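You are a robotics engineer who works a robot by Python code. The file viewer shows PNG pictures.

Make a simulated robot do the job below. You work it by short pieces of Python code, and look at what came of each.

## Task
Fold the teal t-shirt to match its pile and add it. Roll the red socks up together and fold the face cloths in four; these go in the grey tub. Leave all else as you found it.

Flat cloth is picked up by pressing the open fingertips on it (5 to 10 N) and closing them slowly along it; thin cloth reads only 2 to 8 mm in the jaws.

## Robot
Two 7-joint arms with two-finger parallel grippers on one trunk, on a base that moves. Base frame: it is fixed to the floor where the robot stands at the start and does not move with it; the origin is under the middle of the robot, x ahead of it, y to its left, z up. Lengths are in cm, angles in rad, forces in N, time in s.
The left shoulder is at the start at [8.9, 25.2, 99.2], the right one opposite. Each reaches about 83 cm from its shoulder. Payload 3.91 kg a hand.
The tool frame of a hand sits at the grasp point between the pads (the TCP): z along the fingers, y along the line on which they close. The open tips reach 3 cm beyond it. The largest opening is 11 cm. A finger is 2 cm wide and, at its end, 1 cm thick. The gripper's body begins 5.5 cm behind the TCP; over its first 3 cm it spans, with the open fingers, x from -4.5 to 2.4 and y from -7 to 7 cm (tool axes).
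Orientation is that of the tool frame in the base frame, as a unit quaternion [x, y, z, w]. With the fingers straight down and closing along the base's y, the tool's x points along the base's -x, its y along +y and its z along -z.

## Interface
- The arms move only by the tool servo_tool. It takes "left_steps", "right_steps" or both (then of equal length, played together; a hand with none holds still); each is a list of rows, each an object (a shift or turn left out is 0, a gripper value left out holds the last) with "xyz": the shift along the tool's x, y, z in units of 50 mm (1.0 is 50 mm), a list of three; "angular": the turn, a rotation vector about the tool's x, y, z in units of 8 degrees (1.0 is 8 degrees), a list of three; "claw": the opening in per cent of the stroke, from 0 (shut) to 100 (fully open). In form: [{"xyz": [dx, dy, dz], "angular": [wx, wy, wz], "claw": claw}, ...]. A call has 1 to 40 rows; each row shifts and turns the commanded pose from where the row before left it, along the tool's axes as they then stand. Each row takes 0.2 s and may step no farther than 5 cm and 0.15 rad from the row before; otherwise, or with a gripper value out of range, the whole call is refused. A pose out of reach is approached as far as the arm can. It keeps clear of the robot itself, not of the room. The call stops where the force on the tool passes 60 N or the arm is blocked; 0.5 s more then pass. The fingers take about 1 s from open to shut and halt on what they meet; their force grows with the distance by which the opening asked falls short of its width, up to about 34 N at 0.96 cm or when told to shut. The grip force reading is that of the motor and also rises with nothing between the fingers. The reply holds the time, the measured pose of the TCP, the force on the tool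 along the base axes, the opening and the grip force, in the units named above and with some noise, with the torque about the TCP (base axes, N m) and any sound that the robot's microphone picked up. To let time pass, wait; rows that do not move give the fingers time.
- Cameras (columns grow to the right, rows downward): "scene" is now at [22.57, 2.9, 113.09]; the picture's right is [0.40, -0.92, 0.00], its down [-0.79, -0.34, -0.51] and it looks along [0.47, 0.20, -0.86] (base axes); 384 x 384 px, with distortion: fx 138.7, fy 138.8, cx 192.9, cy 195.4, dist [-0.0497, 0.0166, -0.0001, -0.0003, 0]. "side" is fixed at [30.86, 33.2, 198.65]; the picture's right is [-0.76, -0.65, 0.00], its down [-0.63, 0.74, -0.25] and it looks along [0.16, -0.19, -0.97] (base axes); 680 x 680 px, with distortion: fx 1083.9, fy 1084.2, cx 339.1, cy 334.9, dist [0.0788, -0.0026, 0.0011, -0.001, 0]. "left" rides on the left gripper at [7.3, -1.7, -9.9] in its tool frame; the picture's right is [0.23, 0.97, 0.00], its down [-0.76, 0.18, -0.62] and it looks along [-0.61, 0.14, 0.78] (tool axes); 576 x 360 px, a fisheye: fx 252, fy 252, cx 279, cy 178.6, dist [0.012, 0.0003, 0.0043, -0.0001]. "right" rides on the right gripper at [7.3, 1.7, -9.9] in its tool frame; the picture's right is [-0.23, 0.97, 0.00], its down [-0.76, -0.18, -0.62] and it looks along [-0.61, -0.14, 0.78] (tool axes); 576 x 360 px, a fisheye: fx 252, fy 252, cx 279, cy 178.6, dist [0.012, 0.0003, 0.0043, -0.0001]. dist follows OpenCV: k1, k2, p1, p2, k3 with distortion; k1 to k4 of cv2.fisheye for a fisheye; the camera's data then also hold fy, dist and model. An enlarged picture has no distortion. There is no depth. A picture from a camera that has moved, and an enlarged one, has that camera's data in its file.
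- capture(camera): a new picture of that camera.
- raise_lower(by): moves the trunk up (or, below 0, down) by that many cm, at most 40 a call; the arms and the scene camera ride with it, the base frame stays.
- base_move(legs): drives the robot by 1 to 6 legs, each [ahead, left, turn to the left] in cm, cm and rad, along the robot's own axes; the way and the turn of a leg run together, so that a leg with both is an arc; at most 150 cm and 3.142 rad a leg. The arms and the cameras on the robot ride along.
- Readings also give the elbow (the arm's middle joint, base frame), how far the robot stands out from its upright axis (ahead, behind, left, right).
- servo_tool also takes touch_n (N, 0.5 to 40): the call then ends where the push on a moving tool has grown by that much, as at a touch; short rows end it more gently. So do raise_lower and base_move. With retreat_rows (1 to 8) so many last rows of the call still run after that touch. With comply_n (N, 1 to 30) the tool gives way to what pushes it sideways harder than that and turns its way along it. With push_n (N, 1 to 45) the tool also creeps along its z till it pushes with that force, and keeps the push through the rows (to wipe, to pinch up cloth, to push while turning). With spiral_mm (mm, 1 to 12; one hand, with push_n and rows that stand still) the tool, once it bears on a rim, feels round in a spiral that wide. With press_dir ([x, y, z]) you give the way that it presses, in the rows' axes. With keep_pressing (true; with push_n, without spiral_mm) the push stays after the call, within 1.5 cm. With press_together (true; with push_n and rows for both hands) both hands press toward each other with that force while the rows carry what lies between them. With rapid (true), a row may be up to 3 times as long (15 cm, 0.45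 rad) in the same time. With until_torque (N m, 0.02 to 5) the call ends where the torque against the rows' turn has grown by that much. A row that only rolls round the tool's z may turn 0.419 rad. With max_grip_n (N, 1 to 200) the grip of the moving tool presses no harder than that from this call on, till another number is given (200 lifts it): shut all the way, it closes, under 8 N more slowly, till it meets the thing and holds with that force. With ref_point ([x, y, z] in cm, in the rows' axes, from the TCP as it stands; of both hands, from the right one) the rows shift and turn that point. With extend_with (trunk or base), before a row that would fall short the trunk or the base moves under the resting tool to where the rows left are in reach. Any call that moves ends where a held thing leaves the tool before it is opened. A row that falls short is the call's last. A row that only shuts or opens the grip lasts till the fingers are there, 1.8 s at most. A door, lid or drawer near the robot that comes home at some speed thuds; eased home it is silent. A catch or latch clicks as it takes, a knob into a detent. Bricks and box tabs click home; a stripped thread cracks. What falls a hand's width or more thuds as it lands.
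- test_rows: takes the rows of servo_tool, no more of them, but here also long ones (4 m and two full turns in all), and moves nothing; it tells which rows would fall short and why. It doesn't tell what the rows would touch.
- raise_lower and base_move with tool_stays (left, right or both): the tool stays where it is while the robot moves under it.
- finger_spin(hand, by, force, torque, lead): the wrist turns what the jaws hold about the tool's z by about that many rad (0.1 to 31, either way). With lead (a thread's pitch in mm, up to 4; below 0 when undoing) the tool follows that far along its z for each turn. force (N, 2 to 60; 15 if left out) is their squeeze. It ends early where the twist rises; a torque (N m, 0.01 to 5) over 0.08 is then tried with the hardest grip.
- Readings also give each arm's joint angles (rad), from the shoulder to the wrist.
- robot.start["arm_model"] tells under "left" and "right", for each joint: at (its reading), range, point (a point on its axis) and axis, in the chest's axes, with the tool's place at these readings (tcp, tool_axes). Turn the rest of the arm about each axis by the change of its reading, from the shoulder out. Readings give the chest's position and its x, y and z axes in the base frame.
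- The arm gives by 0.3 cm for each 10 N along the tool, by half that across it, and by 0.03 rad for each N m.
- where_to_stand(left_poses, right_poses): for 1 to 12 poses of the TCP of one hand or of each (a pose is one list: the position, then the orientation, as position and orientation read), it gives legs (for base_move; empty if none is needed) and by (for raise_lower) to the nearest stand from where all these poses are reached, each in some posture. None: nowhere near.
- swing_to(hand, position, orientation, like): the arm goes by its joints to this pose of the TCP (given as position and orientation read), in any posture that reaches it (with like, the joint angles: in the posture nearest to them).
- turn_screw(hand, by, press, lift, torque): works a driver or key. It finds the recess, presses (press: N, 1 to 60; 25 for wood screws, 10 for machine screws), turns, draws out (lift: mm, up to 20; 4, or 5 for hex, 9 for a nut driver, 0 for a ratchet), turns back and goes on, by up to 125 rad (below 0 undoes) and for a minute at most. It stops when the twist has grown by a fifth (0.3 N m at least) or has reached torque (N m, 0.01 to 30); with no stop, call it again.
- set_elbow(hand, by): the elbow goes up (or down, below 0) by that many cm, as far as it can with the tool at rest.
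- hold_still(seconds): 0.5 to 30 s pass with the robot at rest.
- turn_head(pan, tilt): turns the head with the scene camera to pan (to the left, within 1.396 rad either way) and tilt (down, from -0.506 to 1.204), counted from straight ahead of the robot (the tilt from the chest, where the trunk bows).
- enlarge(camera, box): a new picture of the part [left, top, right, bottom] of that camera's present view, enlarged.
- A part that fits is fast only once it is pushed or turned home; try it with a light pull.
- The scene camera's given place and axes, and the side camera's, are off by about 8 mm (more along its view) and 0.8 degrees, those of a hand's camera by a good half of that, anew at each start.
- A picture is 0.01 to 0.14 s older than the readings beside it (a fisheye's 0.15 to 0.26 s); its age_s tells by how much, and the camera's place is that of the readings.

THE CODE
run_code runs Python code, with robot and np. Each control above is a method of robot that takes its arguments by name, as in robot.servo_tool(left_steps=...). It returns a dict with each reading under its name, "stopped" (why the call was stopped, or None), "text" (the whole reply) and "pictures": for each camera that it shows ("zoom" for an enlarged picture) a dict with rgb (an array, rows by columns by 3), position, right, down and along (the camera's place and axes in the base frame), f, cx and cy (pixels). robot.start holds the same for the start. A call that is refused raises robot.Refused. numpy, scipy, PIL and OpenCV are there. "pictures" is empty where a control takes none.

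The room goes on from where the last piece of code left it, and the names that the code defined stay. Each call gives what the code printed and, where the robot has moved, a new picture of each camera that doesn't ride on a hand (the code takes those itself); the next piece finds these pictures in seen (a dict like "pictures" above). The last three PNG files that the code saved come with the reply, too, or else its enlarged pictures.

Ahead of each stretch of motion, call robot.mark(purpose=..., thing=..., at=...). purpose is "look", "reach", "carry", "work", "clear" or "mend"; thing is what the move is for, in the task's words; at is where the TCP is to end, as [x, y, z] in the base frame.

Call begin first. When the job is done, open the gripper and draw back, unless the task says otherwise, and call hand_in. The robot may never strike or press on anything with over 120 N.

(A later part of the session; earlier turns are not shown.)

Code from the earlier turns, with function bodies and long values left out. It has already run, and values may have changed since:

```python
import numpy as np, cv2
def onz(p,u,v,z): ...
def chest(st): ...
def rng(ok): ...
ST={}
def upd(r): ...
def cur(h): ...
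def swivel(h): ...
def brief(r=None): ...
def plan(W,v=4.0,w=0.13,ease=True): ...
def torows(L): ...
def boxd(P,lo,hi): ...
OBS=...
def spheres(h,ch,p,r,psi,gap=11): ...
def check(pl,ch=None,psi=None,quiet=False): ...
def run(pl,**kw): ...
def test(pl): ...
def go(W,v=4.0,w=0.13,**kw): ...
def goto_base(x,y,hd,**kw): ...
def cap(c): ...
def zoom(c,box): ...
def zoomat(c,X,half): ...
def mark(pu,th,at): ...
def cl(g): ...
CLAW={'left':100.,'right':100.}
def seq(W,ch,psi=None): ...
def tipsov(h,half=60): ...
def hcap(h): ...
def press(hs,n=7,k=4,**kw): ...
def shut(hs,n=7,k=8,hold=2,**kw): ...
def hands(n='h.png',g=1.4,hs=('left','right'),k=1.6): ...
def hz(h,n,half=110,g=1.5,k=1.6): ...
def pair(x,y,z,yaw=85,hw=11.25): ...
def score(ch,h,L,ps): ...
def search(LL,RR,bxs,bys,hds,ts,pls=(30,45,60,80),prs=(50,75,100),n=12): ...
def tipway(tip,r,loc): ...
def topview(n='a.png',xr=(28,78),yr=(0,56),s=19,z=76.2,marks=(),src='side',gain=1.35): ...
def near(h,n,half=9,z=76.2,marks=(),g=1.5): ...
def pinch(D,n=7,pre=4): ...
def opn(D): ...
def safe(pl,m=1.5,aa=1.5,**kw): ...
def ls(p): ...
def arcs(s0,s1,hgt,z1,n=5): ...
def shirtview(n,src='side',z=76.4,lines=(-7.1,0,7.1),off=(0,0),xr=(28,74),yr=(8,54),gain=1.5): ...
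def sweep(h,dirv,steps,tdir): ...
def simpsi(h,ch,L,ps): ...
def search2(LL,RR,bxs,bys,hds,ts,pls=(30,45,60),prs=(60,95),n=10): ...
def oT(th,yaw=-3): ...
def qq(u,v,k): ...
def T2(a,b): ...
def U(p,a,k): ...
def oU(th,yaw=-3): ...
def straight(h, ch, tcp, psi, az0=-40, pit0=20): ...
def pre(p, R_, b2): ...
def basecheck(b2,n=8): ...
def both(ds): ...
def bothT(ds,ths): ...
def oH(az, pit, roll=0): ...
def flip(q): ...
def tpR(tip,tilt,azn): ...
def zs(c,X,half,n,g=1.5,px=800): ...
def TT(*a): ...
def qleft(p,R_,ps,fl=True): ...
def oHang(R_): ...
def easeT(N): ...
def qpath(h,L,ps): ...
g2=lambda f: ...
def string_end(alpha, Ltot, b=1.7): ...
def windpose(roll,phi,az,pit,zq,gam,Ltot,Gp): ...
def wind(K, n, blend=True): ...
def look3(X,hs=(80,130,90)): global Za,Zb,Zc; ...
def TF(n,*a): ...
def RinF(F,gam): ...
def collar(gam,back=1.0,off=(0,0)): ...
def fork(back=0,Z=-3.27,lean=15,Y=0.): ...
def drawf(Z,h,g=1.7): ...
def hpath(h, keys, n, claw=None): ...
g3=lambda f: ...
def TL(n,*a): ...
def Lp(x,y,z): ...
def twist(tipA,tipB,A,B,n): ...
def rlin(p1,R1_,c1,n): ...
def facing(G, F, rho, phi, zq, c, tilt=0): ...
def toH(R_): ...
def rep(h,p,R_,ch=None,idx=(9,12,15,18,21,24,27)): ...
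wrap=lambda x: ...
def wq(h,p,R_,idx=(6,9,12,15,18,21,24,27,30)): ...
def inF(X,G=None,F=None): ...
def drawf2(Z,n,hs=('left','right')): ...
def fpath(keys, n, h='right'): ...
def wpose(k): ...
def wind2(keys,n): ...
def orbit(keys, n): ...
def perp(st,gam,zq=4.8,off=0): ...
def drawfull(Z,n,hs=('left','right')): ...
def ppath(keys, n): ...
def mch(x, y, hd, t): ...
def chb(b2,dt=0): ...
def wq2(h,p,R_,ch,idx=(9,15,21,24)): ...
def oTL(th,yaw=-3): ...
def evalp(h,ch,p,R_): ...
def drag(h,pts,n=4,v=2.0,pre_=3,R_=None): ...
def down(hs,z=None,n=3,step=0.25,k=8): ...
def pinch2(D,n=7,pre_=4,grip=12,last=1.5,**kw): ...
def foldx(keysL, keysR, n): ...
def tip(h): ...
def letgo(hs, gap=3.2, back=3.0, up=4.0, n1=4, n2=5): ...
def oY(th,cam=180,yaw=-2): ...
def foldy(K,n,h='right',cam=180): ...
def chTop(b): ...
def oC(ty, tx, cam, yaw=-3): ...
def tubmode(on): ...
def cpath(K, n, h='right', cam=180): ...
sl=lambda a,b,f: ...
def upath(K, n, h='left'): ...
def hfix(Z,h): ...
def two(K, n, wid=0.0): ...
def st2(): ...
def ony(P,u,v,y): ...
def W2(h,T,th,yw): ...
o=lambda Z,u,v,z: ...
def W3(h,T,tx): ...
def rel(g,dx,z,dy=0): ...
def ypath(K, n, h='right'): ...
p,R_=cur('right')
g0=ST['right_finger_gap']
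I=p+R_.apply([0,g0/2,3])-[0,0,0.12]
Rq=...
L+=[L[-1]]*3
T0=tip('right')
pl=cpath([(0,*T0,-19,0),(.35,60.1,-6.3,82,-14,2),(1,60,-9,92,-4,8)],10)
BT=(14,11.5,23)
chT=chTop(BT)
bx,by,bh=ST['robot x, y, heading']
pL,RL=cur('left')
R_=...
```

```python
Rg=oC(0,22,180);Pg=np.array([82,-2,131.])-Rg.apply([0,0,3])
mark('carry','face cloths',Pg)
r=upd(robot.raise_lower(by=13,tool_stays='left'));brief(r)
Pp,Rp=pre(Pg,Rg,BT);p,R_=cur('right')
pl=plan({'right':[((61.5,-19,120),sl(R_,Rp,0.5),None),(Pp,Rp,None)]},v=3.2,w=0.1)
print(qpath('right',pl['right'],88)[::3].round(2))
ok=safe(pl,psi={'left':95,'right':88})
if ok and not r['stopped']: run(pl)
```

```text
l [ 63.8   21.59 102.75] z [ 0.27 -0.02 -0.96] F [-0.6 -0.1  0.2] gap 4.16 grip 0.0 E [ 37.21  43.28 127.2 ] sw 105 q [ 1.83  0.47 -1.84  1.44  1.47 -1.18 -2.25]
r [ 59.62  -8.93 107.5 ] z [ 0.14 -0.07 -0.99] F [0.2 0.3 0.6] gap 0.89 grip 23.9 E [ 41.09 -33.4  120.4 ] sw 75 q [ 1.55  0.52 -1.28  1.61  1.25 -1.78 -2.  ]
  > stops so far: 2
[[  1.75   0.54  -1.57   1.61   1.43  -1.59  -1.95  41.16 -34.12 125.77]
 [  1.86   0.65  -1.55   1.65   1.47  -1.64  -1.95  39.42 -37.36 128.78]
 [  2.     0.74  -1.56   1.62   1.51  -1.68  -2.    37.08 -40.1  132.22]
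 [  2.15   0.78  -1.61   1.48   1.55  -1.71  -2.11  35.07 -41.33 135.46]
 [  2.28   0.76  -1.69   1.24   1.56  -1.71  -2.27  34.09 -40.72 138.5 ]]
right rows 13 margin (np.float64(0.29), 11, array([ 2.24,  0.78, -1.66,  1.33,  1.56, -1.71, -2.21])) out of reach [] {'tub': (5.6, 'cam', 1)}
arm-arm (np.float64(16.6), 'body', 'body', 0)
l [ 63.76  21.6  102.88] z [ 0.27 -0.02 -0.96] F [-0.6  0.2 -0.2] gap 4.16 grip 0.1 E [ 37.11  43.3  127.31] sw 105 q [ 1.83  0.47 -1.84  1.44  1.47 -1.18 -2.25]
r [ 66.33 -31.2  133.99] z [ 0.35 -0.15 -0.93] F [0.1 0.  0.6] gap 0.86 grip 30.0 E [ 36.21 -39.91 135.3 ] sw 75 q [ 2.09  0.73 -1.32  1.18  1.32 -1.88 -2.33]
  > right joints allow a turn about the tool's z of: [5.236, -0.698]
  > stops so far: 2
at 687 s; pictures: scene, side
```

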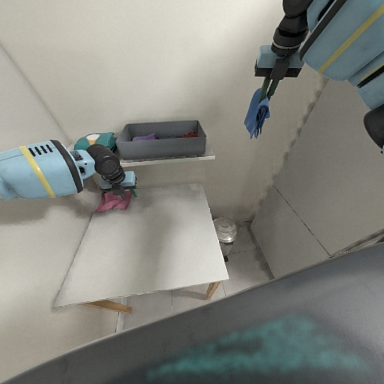

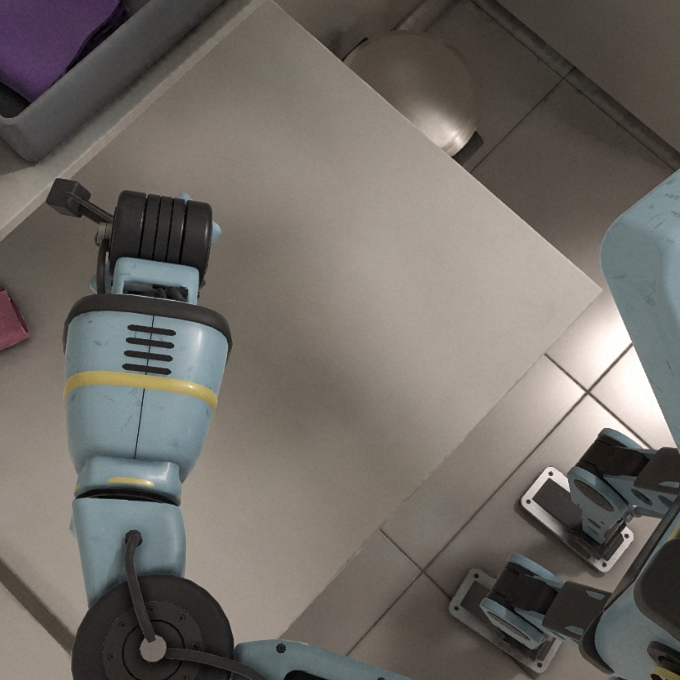

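```python
Zc=zs('scene',tip('right')-[0,0,4],45,'a.png',1.5,);Tt=tip('right');print(Tt,Zc['position'])
import cv2
im=Zc['rgb'].astype(int);m=(im[...,2]>im[...,0]+35)&(im[...,2]>im[...,1]+18)
vs,us=np.nonzero(m);best=[]
for u,v in zip(us[::40],vs[::40]):
    a=onz(Zc,u,v,60.)-Zc['position'];a=a/np.linalg.norm(a)*np.sign(a[0])
    R_=cur('right')[1];n=R_.apply([0,1,0]);n[2]=0;
    t=np.linalg.norm((Tt-Zc['position'])[:2])/np.linalg.norm(a[:2]);best.append((Zc['position']+a*t)[2])
print(np.min(best),np.max(best));print(basecheck(BT))
```

```text
[ 67.37 -31.64 131.21] [ 18.44   2.12 142.9 ]
120.00234671594681 135.84919964477967
{('left', 'shelf'): (3.0, 'cam', np.float64(0.0)), ('left', 'tub'): (4.6, 'cam', np.float64(0.0)), ('left', 'lwall'): (-6.5, 'elbow', np.float64(0.86))}
-6.5
at 688 s; pictures: a.png
```

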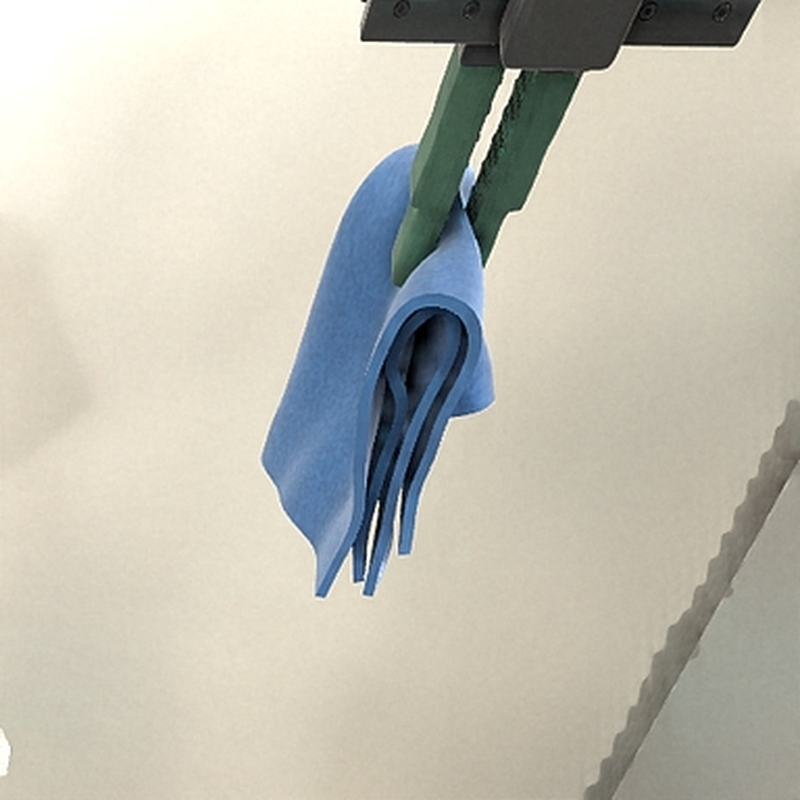

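```python
mark('carry','face cloths',Pg)
r=goto_base(*BT,tool_stays='left');tubmode(True)
print(tip('right'))
Zc=zs('scene',(82,0,120),60,'a.png',1.4);ZR=zs('right',(84,2,113),150,'c.png',1.5)
```

```text
l [ 63.52  21.97 102.91] z [ 0.27 -0.01 -0.96] F [-0.6  0.1 -0.1] gap 4.16 grip 0.0 E [ 36.91  43.81 126.4 ] sw 100 q [ 1.79 -0.06 -1.78  1.25  1.47 -1.22 -2.24]
r [ 80.82  -1.11 134.  ] z [ 0.37 -0.02 -0.93] F [-0.1  0.4  0.4] gap 0.86 grip 29.9 E [ 55.5  -19.38 135.3 ] sw 75 q [ 2.09  0.73 -1.32  1.18  1.31 -1.89 -2.33]
  > stops so far: 2
base [14.12, 11.46, 0.41]
[ 81.94  -1.18 131.22]
at 692 s; pictures: scene, side, a.png, c.png
```

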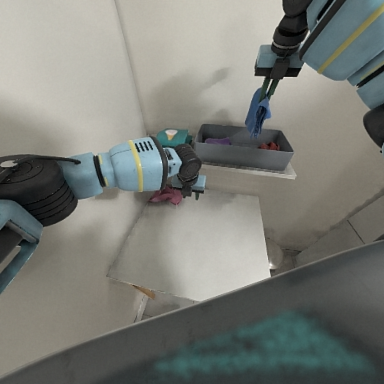

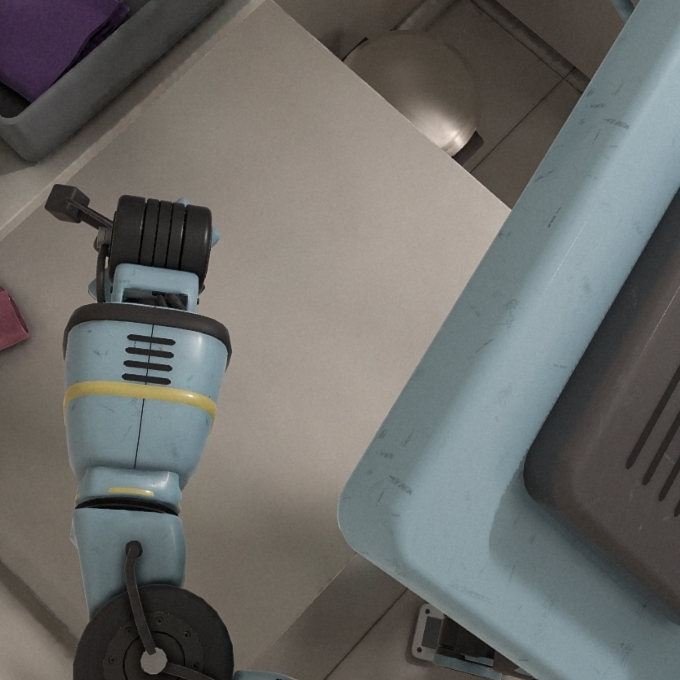

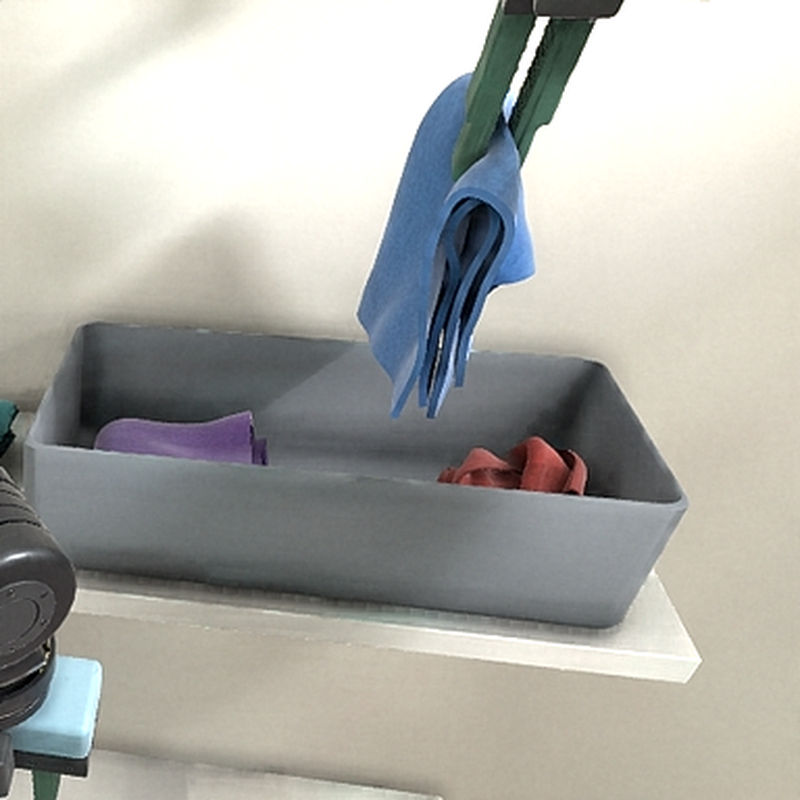

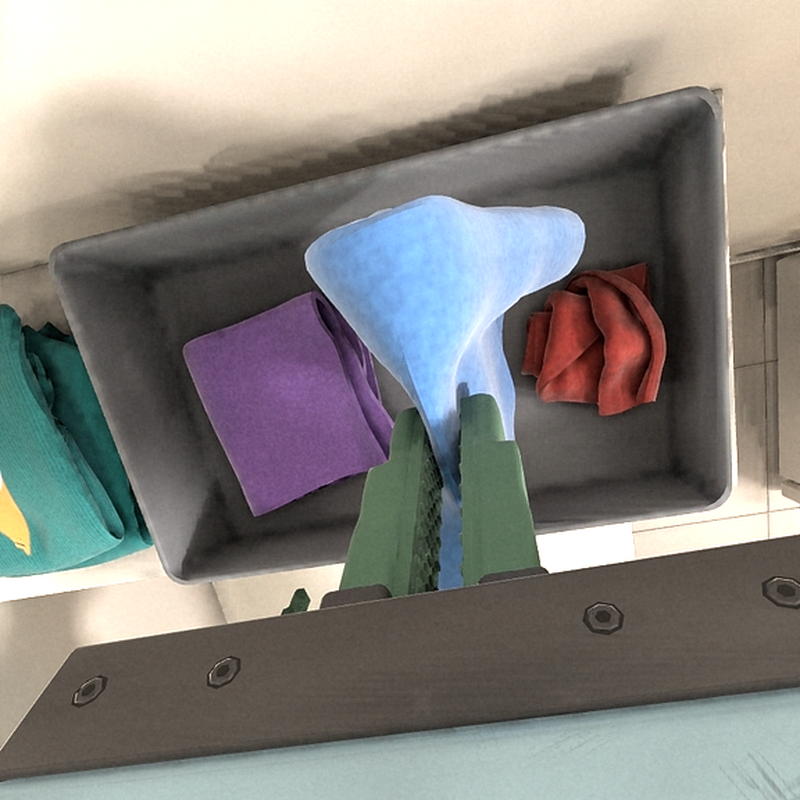

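```python
T0=tip('right')
pl=cpath([(0,*T0,0,22),(.55,82.4,-2.0,123.6,-7,13),(.78,82.4,-1.3,120.8,-11,10),(1,82.4,1.0,118.6,-14,9)],13)
print(qpath('right',pl['right'],90)[::3].round(2))
if safe(pl,psi={'left':100,'right':90}):
    mark('carry','face cloths',pl['right'][-1][0]);run(pl)
    Zc=zs('scene',(82,2,116),36,'a.png',1.5);ZR=zs('right',(84,0,113),130,'c.png',1.5);Z1=zs('side',(80,3,114),100,'b.png',1.6)
```

```text
right start off [0. 0. 0.] max step 0.033 1.3
[[  2.3    0.74  -1.7    1.17   1.55  -1.72  -2.3   53.67 -20.45 139.08]
 [  2.24   0.73  -1.69   1.15   1.55  -1.75  -2.31  54.4  -20.07 137.72]
 [  2.16   0.71  -1.66   1.11   1.52  -1.79  -2.32  55.33 -19.   136.1 ]
 [  2.08   0.67  -1.63   1.06   1.47  -1.84  -2.32  56.27 -17.21 134.48]
 [  2.01   0.59  -1.6    1.     1.42  -1.87  -2.31  57.08 -14.45 132.99]]
right rows 13 margin (np.float64(0.14), 13, array([ 2.  ,  0.57, -1.6 ,  0.99,  1.41, -1.87, -2.3 ])) out of reach [] {'bwall': (5.8, 'cam', 12)}
arm-arm (np.float64(17.3), 'wrist', 'body', 13)
l [ 63.57  22.04 102.92] z [ 0.27 -0.01 -0.96] F [-0.6  0.   0. ] gap 4.16 grip 0.1 E [ 36.91  43.7  126.39] sw 100 q [ 1.78 -0.06 -1.78  1.25  1.47 -1.21 -2.24]
r [ 82.03   1.86 121.48] z [ 0.14 -0.25 -0.96] F [0.4 0.2 0.5] gap 0.86 grip 28.4 E [ 57.38 -13.48 131.7 ] sw 85 q [ 1.94  0.56 -1.49  0.98  1.33 -1.91 -2.31]
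  > right joints allow a turn about the tool's z of: [5.236, -0.698]
  > stops so far: 2
at 695 s; pictures: scene, side, a.png, c.png, b.png
```

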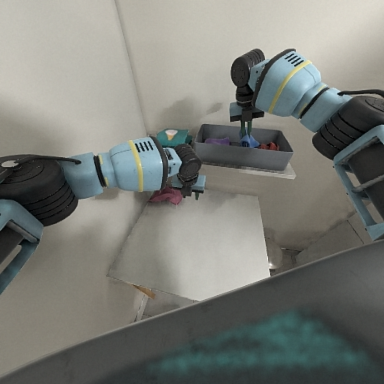

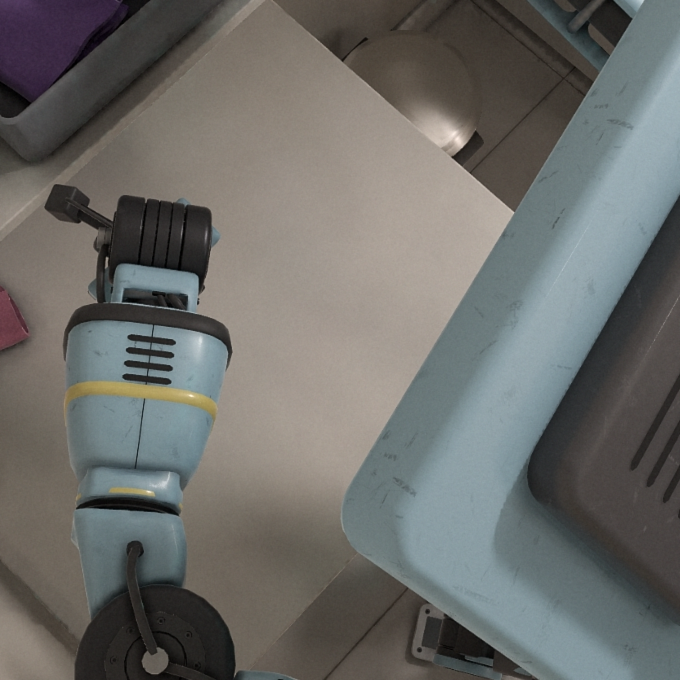

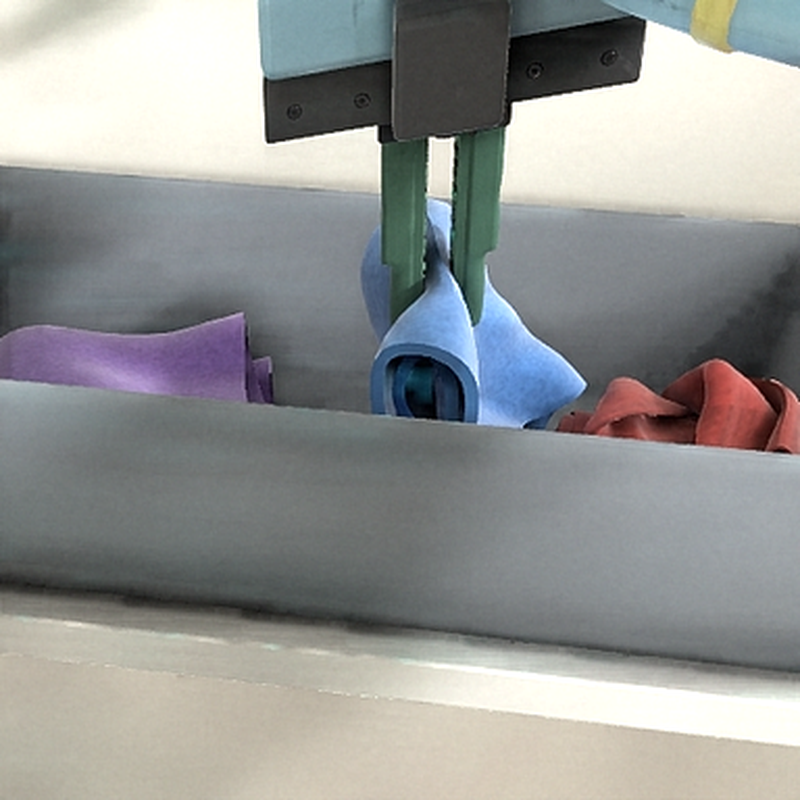

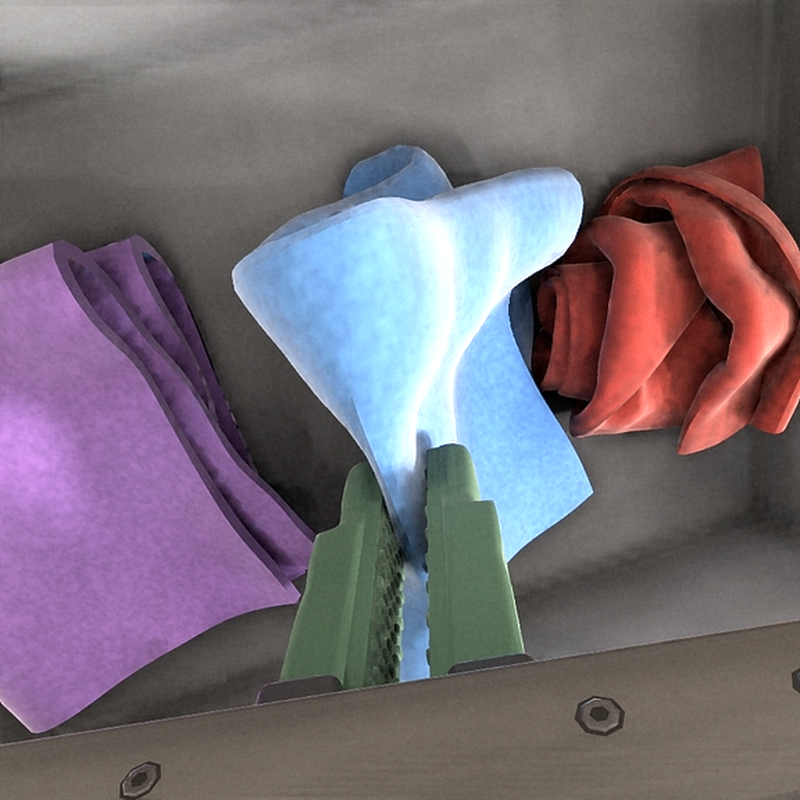

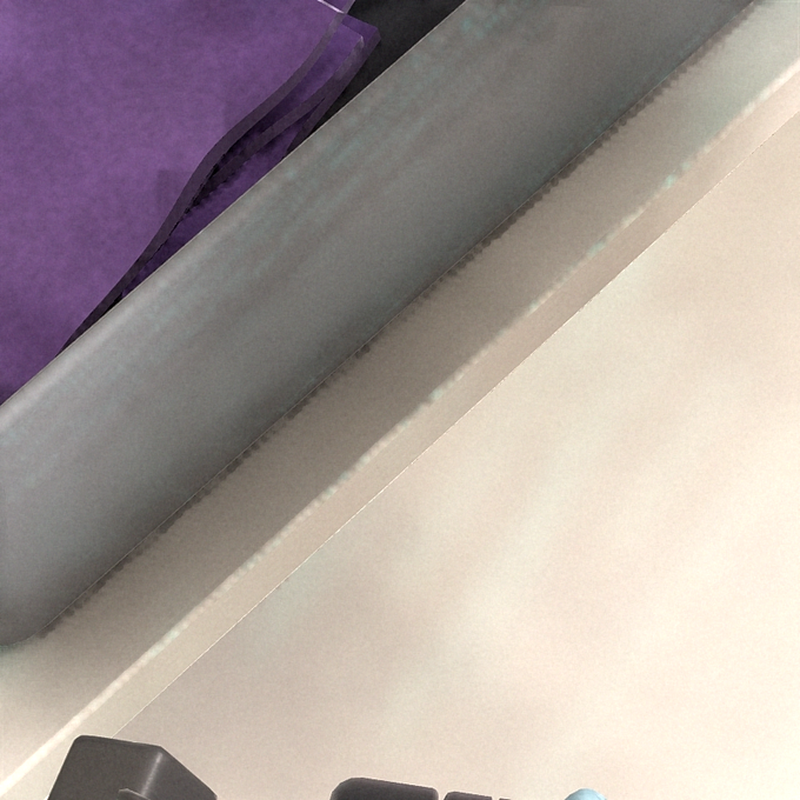

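```python
print('top corner',o(ZR,593,492,112.6),'bottom tube',o(ZR,405,160,111.8))
T0=tip('right')
pl=cpath([(0,*T0,-14,9),(.55,82.3,3.7,117.0,-17,9),(1,82.2,5.2,115.0,-19,9)],7)
if safe(pl,psi={'left':100,'right':90}):
    mark('carry','face cloths',pl['right'][-1][0]);run(pl)
    Zc=zs('scene',(82,2,116),36,'a.png',1.5);ZR=zs('right',(84,2,113),130,'c.png',1.5);Z1=zs('side',(80,3,114),100,'b.png',1.6)
```

```text
top corner [ 77.4  -5.8 112.6] bottom tube [ 89.8  -2.4 111.8]
right start off [ 0.  0. -0.] max step 0.016 1.0
right rows 7 margin (np.float64(0.12), 7, array([ 1.9 ,  0.43, -1.57,  0.89,  1.31, -1.89, -2.27])) out of reach [] {'bwall': (5.8, 'cam', 0), 'tubF': (2.6, 'body', 7)}
arm-arm (np.float64(12.0), 'cam', 'body', 7)
l [ 63.56  22.   102.91] z [ 0.27 -0.01 -0.96] F [-0.7 -0.1  0.2] gap 4.16 grip 0.0 E [ 36.91  43.7  126.39] sw 100 q [ 1.78 -0.06 -1.78  1.25  1.47 -1.21 -2.24]
r [ 81.79   6.12 117.74] z [ 0.14 -0.33 -0.93] F [-0.1  0.3  0.7] gap 0.84 grip 29.3 E [ 57.69  -9.21 130.2 ] sw 90 q [ 1.89  0.44 -1.53  0.91  1.28 -1.9  -2.27]
  > right joints allow a turn about the tool's z of: [5.236, -0.698]
  > stops so far: 2
at 696 s; pictures: scene, side, a.png, c.png, b.png
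```

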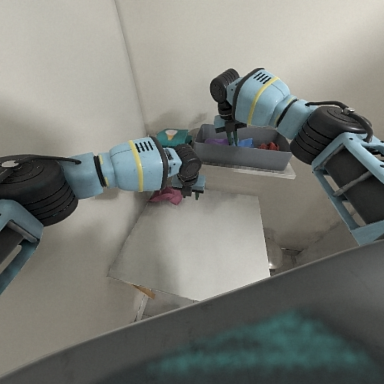

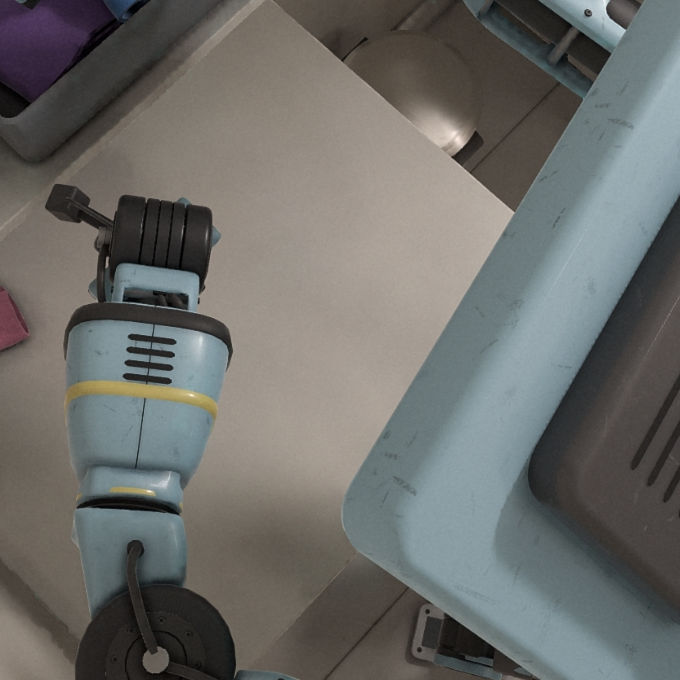

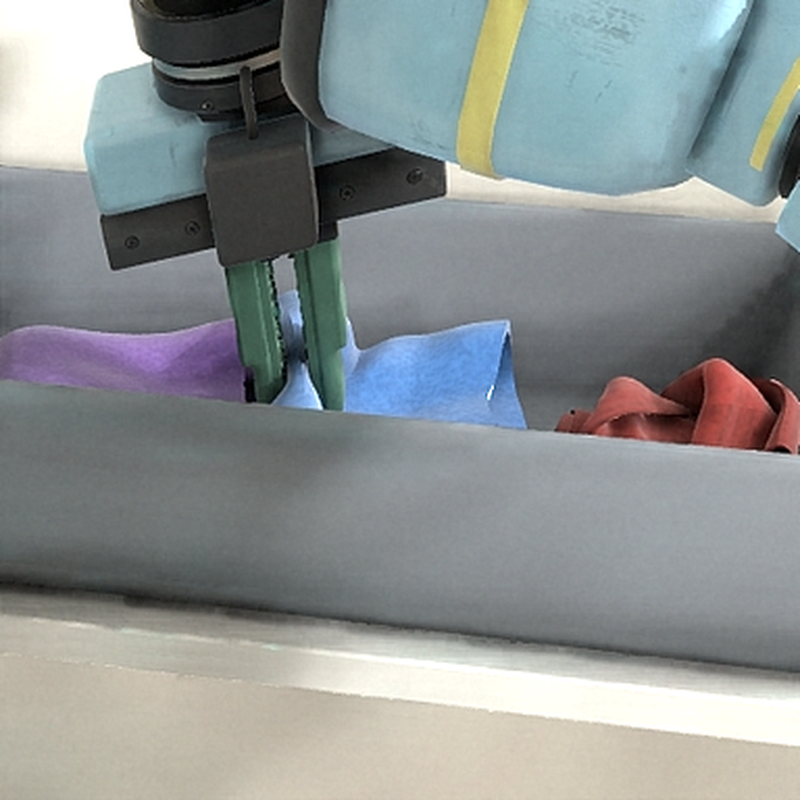

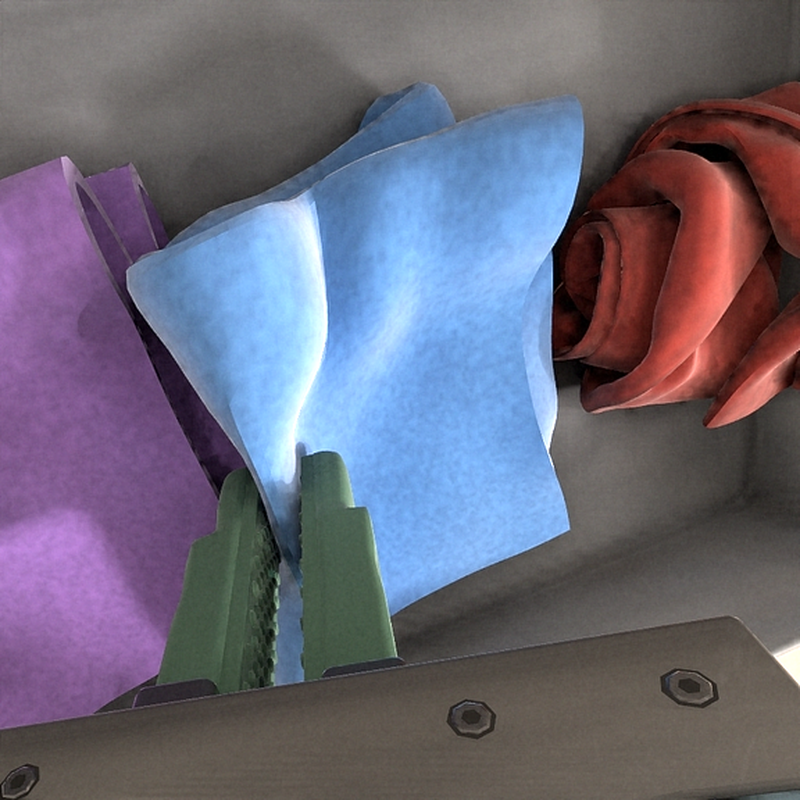

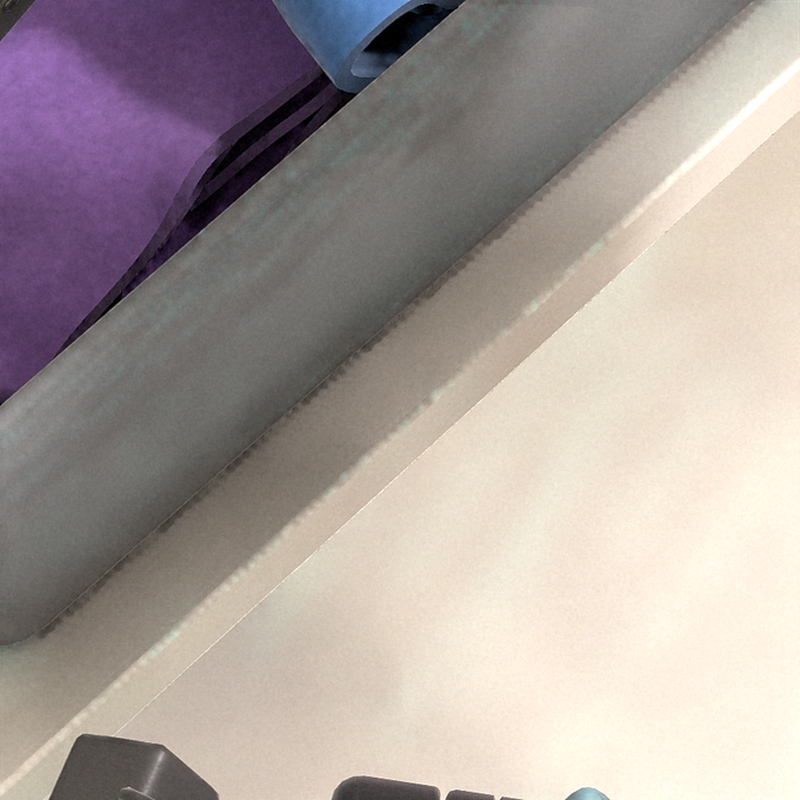

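```python
p,R_=cur('right');g0=ST['right_finger_gap']
I=p+R_.apply([0,g0/2,3]);L=[(p,R_,0.)]
for g,t,tx,dz,dy in[(1.7,-18,9,0.1,0),(2.7,-16,9,0.35,0),(3.7,-13.5,9,0.8,0),(4.5,-11,10,1.7,0),(4.6,-8,11,3.3,-0.3),(4.6,-4,13,5.5,-0.8),(4.6,0,15,7.7,-1.4),(4.6,3,16,8.8,-1.8)]:
    Rq=oC(t,tx,180);L.append((I+[0,dy,dz]-Rq.apply([0,g/2,3]),Rq,cl(g)))
pl={'right':L}
if safe(pl,m=0.5,psi={'left':100,'right':90}):
    mark('clear','face cloths',L[-1][0]);run(pl)
Zc=zs('scene',(82,2,116),36,'a.png',1.5);ZR=zs('right',(84,3,113),130,'c.png',1.5);Z1=zs('side',(80,3,114),100,'b.png',1.6)
```

```text
right rows 8 margin (np.float64(0.12), 0, array([ 1.9 ,  0.44, -1.57,  0.9 ,  1.31, -1.88, -2.26])) out of reach [] {'tubF': (2.5, 'body', 0), 'tubL': (5.8, 'body', 1)}
arm-arm (np.float64(11.9), 'cam', 'body', 1)
l [ 63.56  22.01 102.9 ] z [ 0.27 -0.01 -0.96] F [-1.   0.1  0. ] gap 4.16 grip 0.0 E [ 36.88  43.8  126.31] sw 100 q [ 1.79 -0.06 -1.78  1.25  1.47 -1.21 -2.24]
r [ 81.35   5.17 126.99] z [ 0.28  0.03 -0.96] F [0.  0.3 0.7] gap 4.48 grip 0.1 E [ 56.89 -16.21 132.91] sw 80 q [ 1.99  0.64 -1.36  1.13  1.4  -1.78 -2.23]
  > right joints allow a turn about the tool's z of: [5.236, -0.698]
  > stops so far: 2
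at 698 s; pictures: scene, side, a.png, c.png, b.png
```

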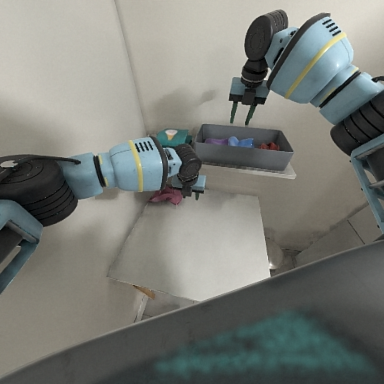

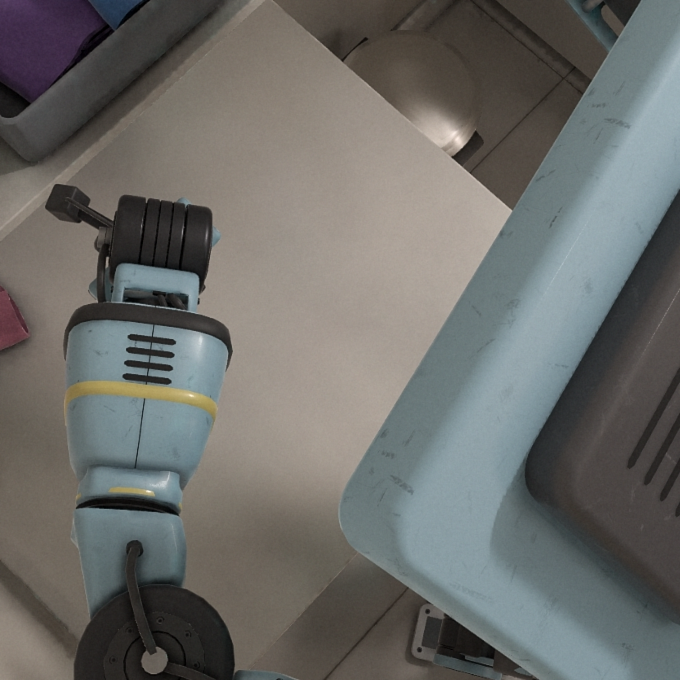

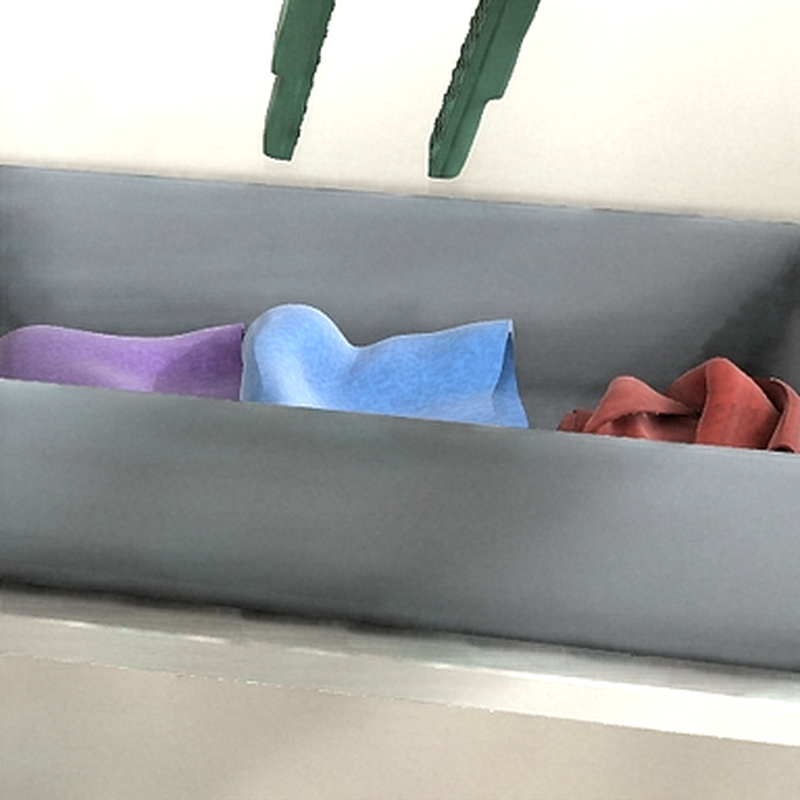

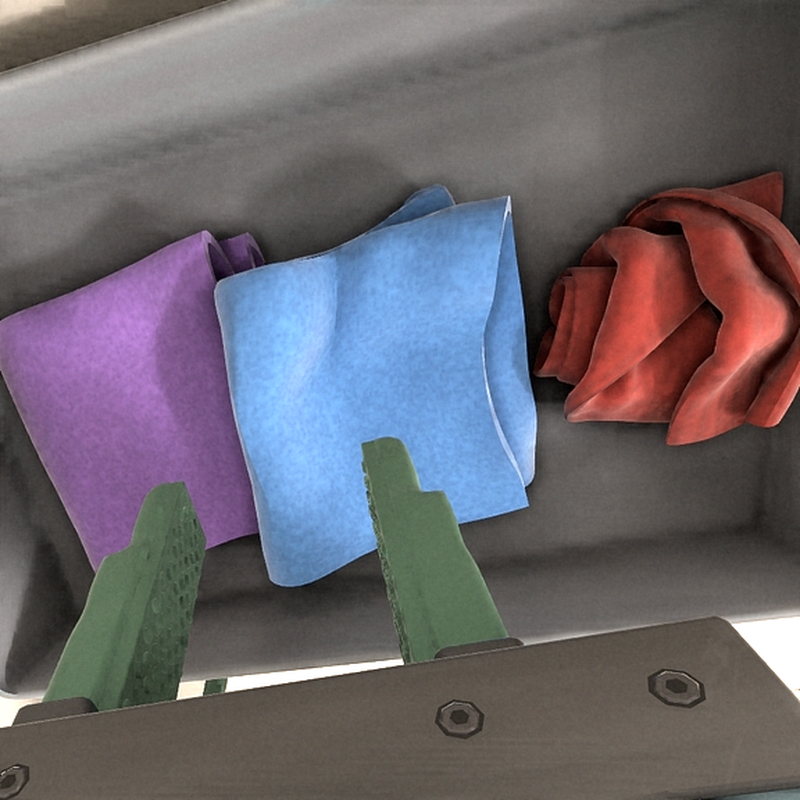

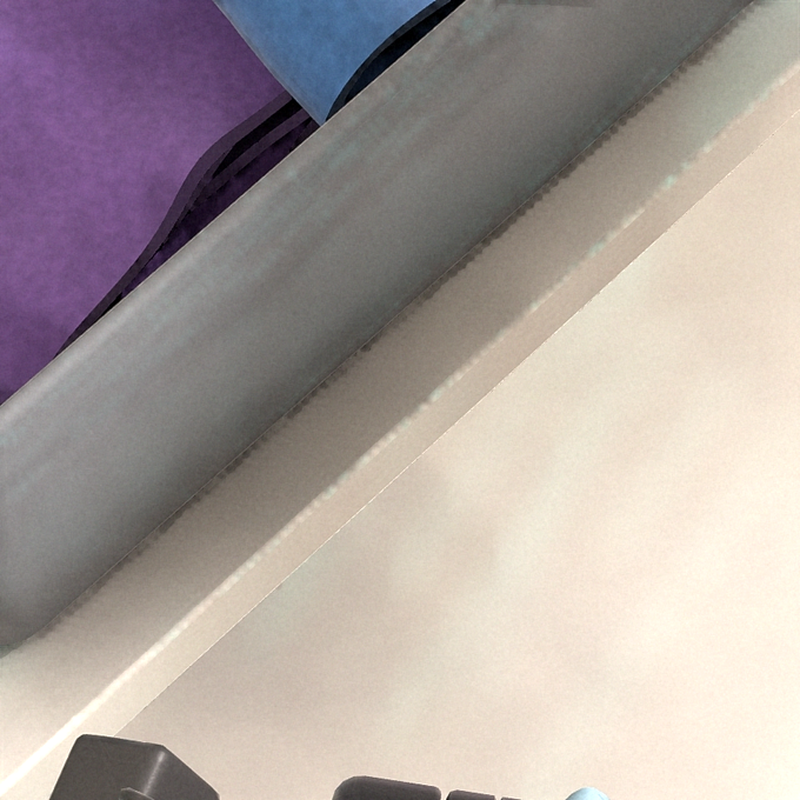

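```python
Rq=oC(28,8,180);Pq=np.array([81.5,-7,126.5])
pl=plan({'right':[(Pq,Rq,None)]},v=3,w=0.11)
if safe(pl,psi={'left':100,'right':70}):
    mark('clear','face cloths',Pq);run(pl)
    ZR=zs('right',(83,0,113),100,'c.png',1.6)
```

```text
right rows 6 margin (np.float64(0.15), 0, array([ 1.9 ,  0.62, -1.19,  1.13,  1.28, -1.86, -2.24])) out of reach [] {'bwall': (5.4, 'cam', 6)}
arm-arm (np.float64(17.6), 'wrist', 'body', 0)
l [ 63.57  22.03 102.92] z [ 0.27 -0.01 -0.96] F [-0.7  0.   0. ] gap 4.16 grip 0.0 E [ 37.    43.83 126.3 ] sw 100 q [ 1.8  -0.06 -1.77  1.25  1.47 -1.22 -2.24]
r [ 81.55  -7.02 126.47] z [ 0.15  0.46 -0.87] F [0.  0.5 0.9] gap 4.48 grip 0.1 E [ 53.79 -27.29 128.79] sw 65 q [ 1.87  1.   -1.16  1.15  1.74 -1.67 -2.49]
  > right joints allow a turn about the tool's z of: [5.411, -0.524]
  > stops so far: 2
at 700 s; pictures: scene, side, c.png
```

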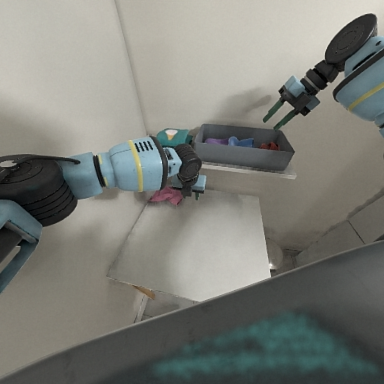

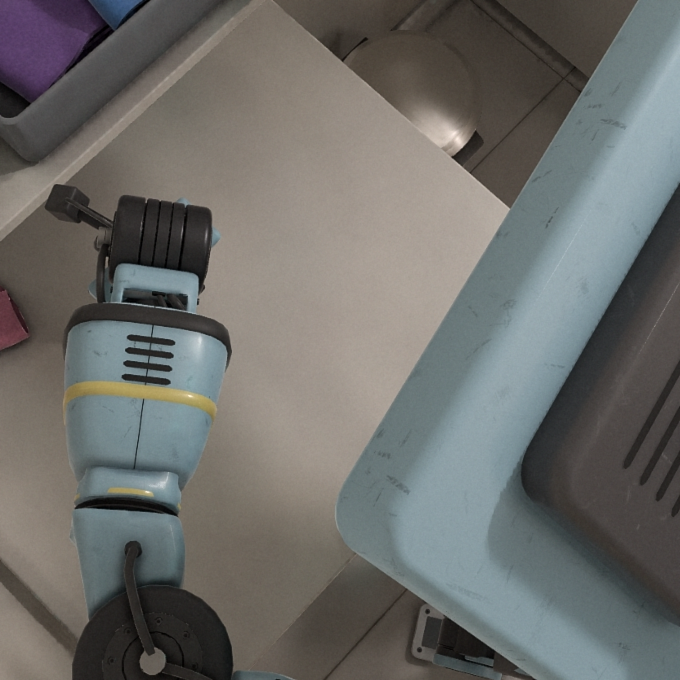

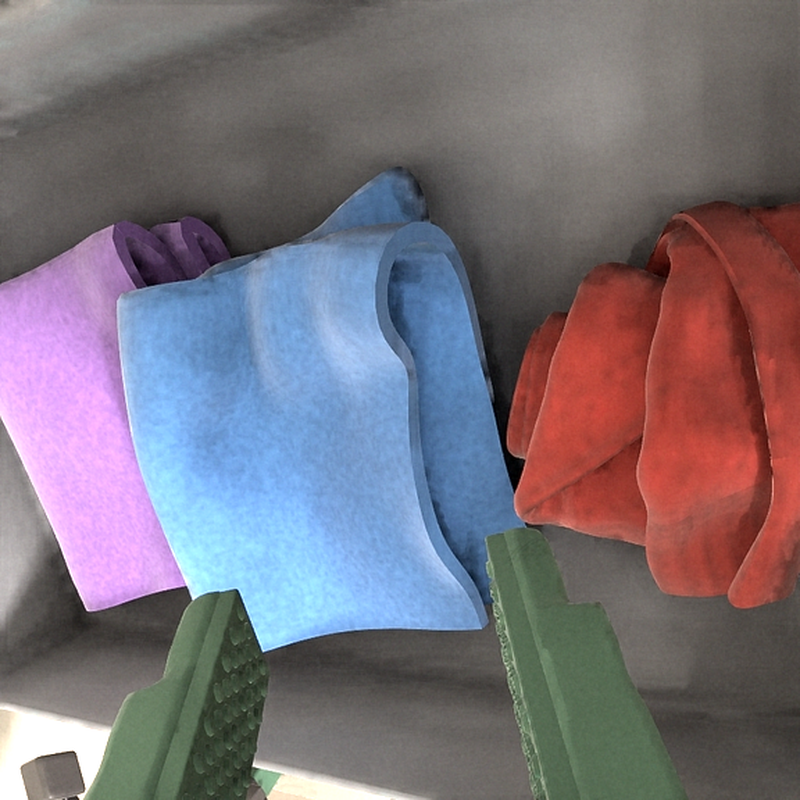

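```python
Za=zs('right',(87.5,-1.5,112.5),45,'c.png',2.4)
Zb=zs('right',(82,-3.5,112.5),50,'b.png',2.4)
print(o(ZR,400,168,112.3),o(ZR,425,215,112),o(ZR,490,380,112.3),o(ZR,420,225,115.5),o(ZR,487,628,113.3),o(ZR,120,295,116),o(ZR,262,650,114))
```

```text
[ 89.7  -1.6 112.3] [ 88.5  -1.9 112. ] [ 84.   -3.4 112.3] [ 88.2  -3.5 115.5] [ 76.5  -2.5 113.3] [ 88.4   6.4 116. ] [ 75.5   7.2 114. ]
at 700 s; pictures: c.png, b.png
```

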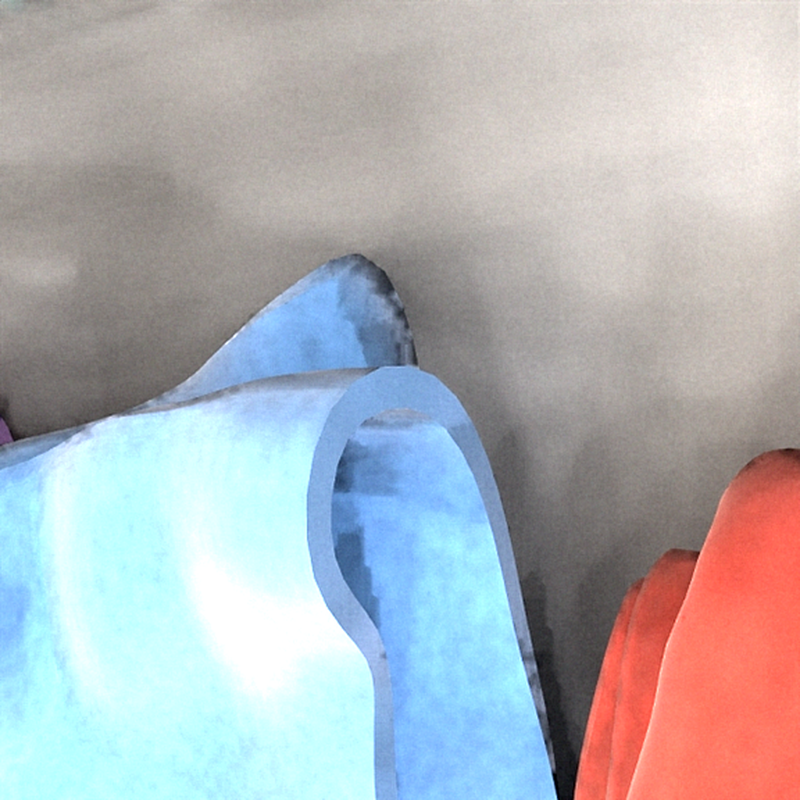

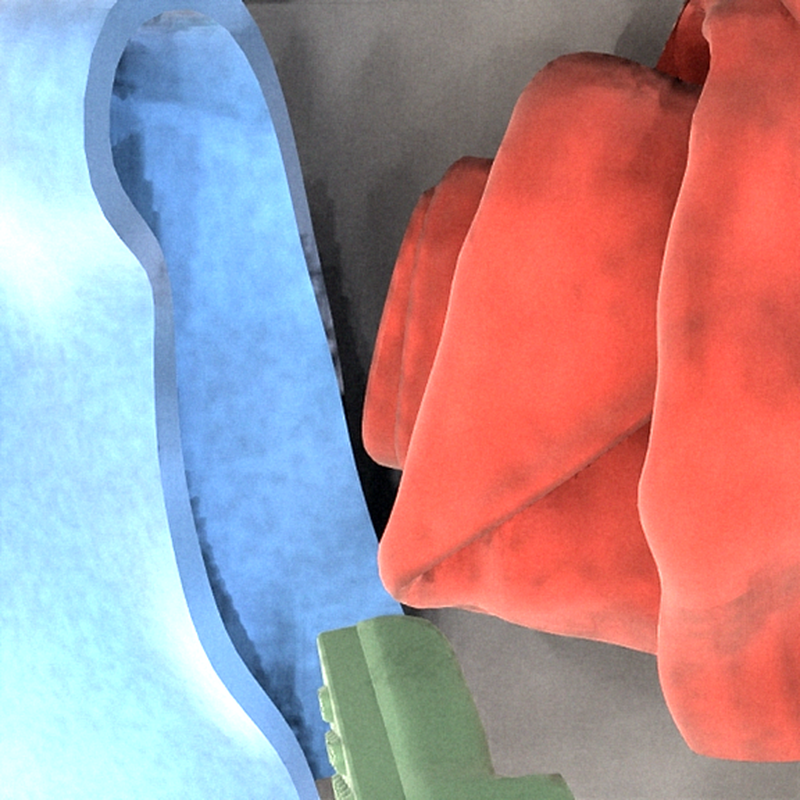

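```python
tubmode(False);print(basecheck((7.5,4,3)))
mark('reach','face cloths',(82,33,80))
r=goto_base(7.5,4,3,tool_stays='left')
p,R_=cur('right')
S=spheres('right',chest(ST),p,R_,swivel('right'))[0];P=np.array([s[1] for s in S]+[tip('right')]);rd=np.array([s[2] for s in S]+[3.])
mn=min(float((boxd(P-[0,0,d],*OBS[k])-rd).min()) for d in range(0,14) for k in('shelf','tub'));print('clearance when lowering',mn)
Za=zs('scene',(85,41,77),28,'a.png',1.5);Zb=zs('left',(85,41,77),70,'b.png',1.7)
```

```text
{('left', 'shelf'): (3.2, 'cam', np.float64(0.0)), ('left', 'tub'): (4.9, 'cam', np.float64(0.0)), ('left', 'lwall'): (5.4, 'elbow', np.float64(0.0)), ('right', 'tub'): (3.5, 'tip', np.float64(0.29)), ('right', 'bwall'): (5.3, 'cam', np.float64(0.0))}
3.2
l [ 63.62  21.9  102.91] z [ 0.27 -0.02 -0.96] F [-0.7  0.   0. ] gap 4.16 grip 0.0 E [ 37.21  43.6  127.1 ] sw 105 q [ 1.83  0.48 -1.83  1.44  1.47 -1.19 -2.24]
r [ 63.97 -37.18 126.41] z [ 0.3   0.38 -0.87] F [0.3 0.1 1. ] gap 4.48 grip 0.2 E [ 30.8  -46.29 128.91] sw 65 q [ 1.86  0.99 -1.16  1.15  1.74 -1.66 -2.48]
  > stops so far: 2
base [6.67, 4.29, 0.051]
clearance when lowering 15.253525943882437
at 704 s; pictures: scene, side, a.png, b.png
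```

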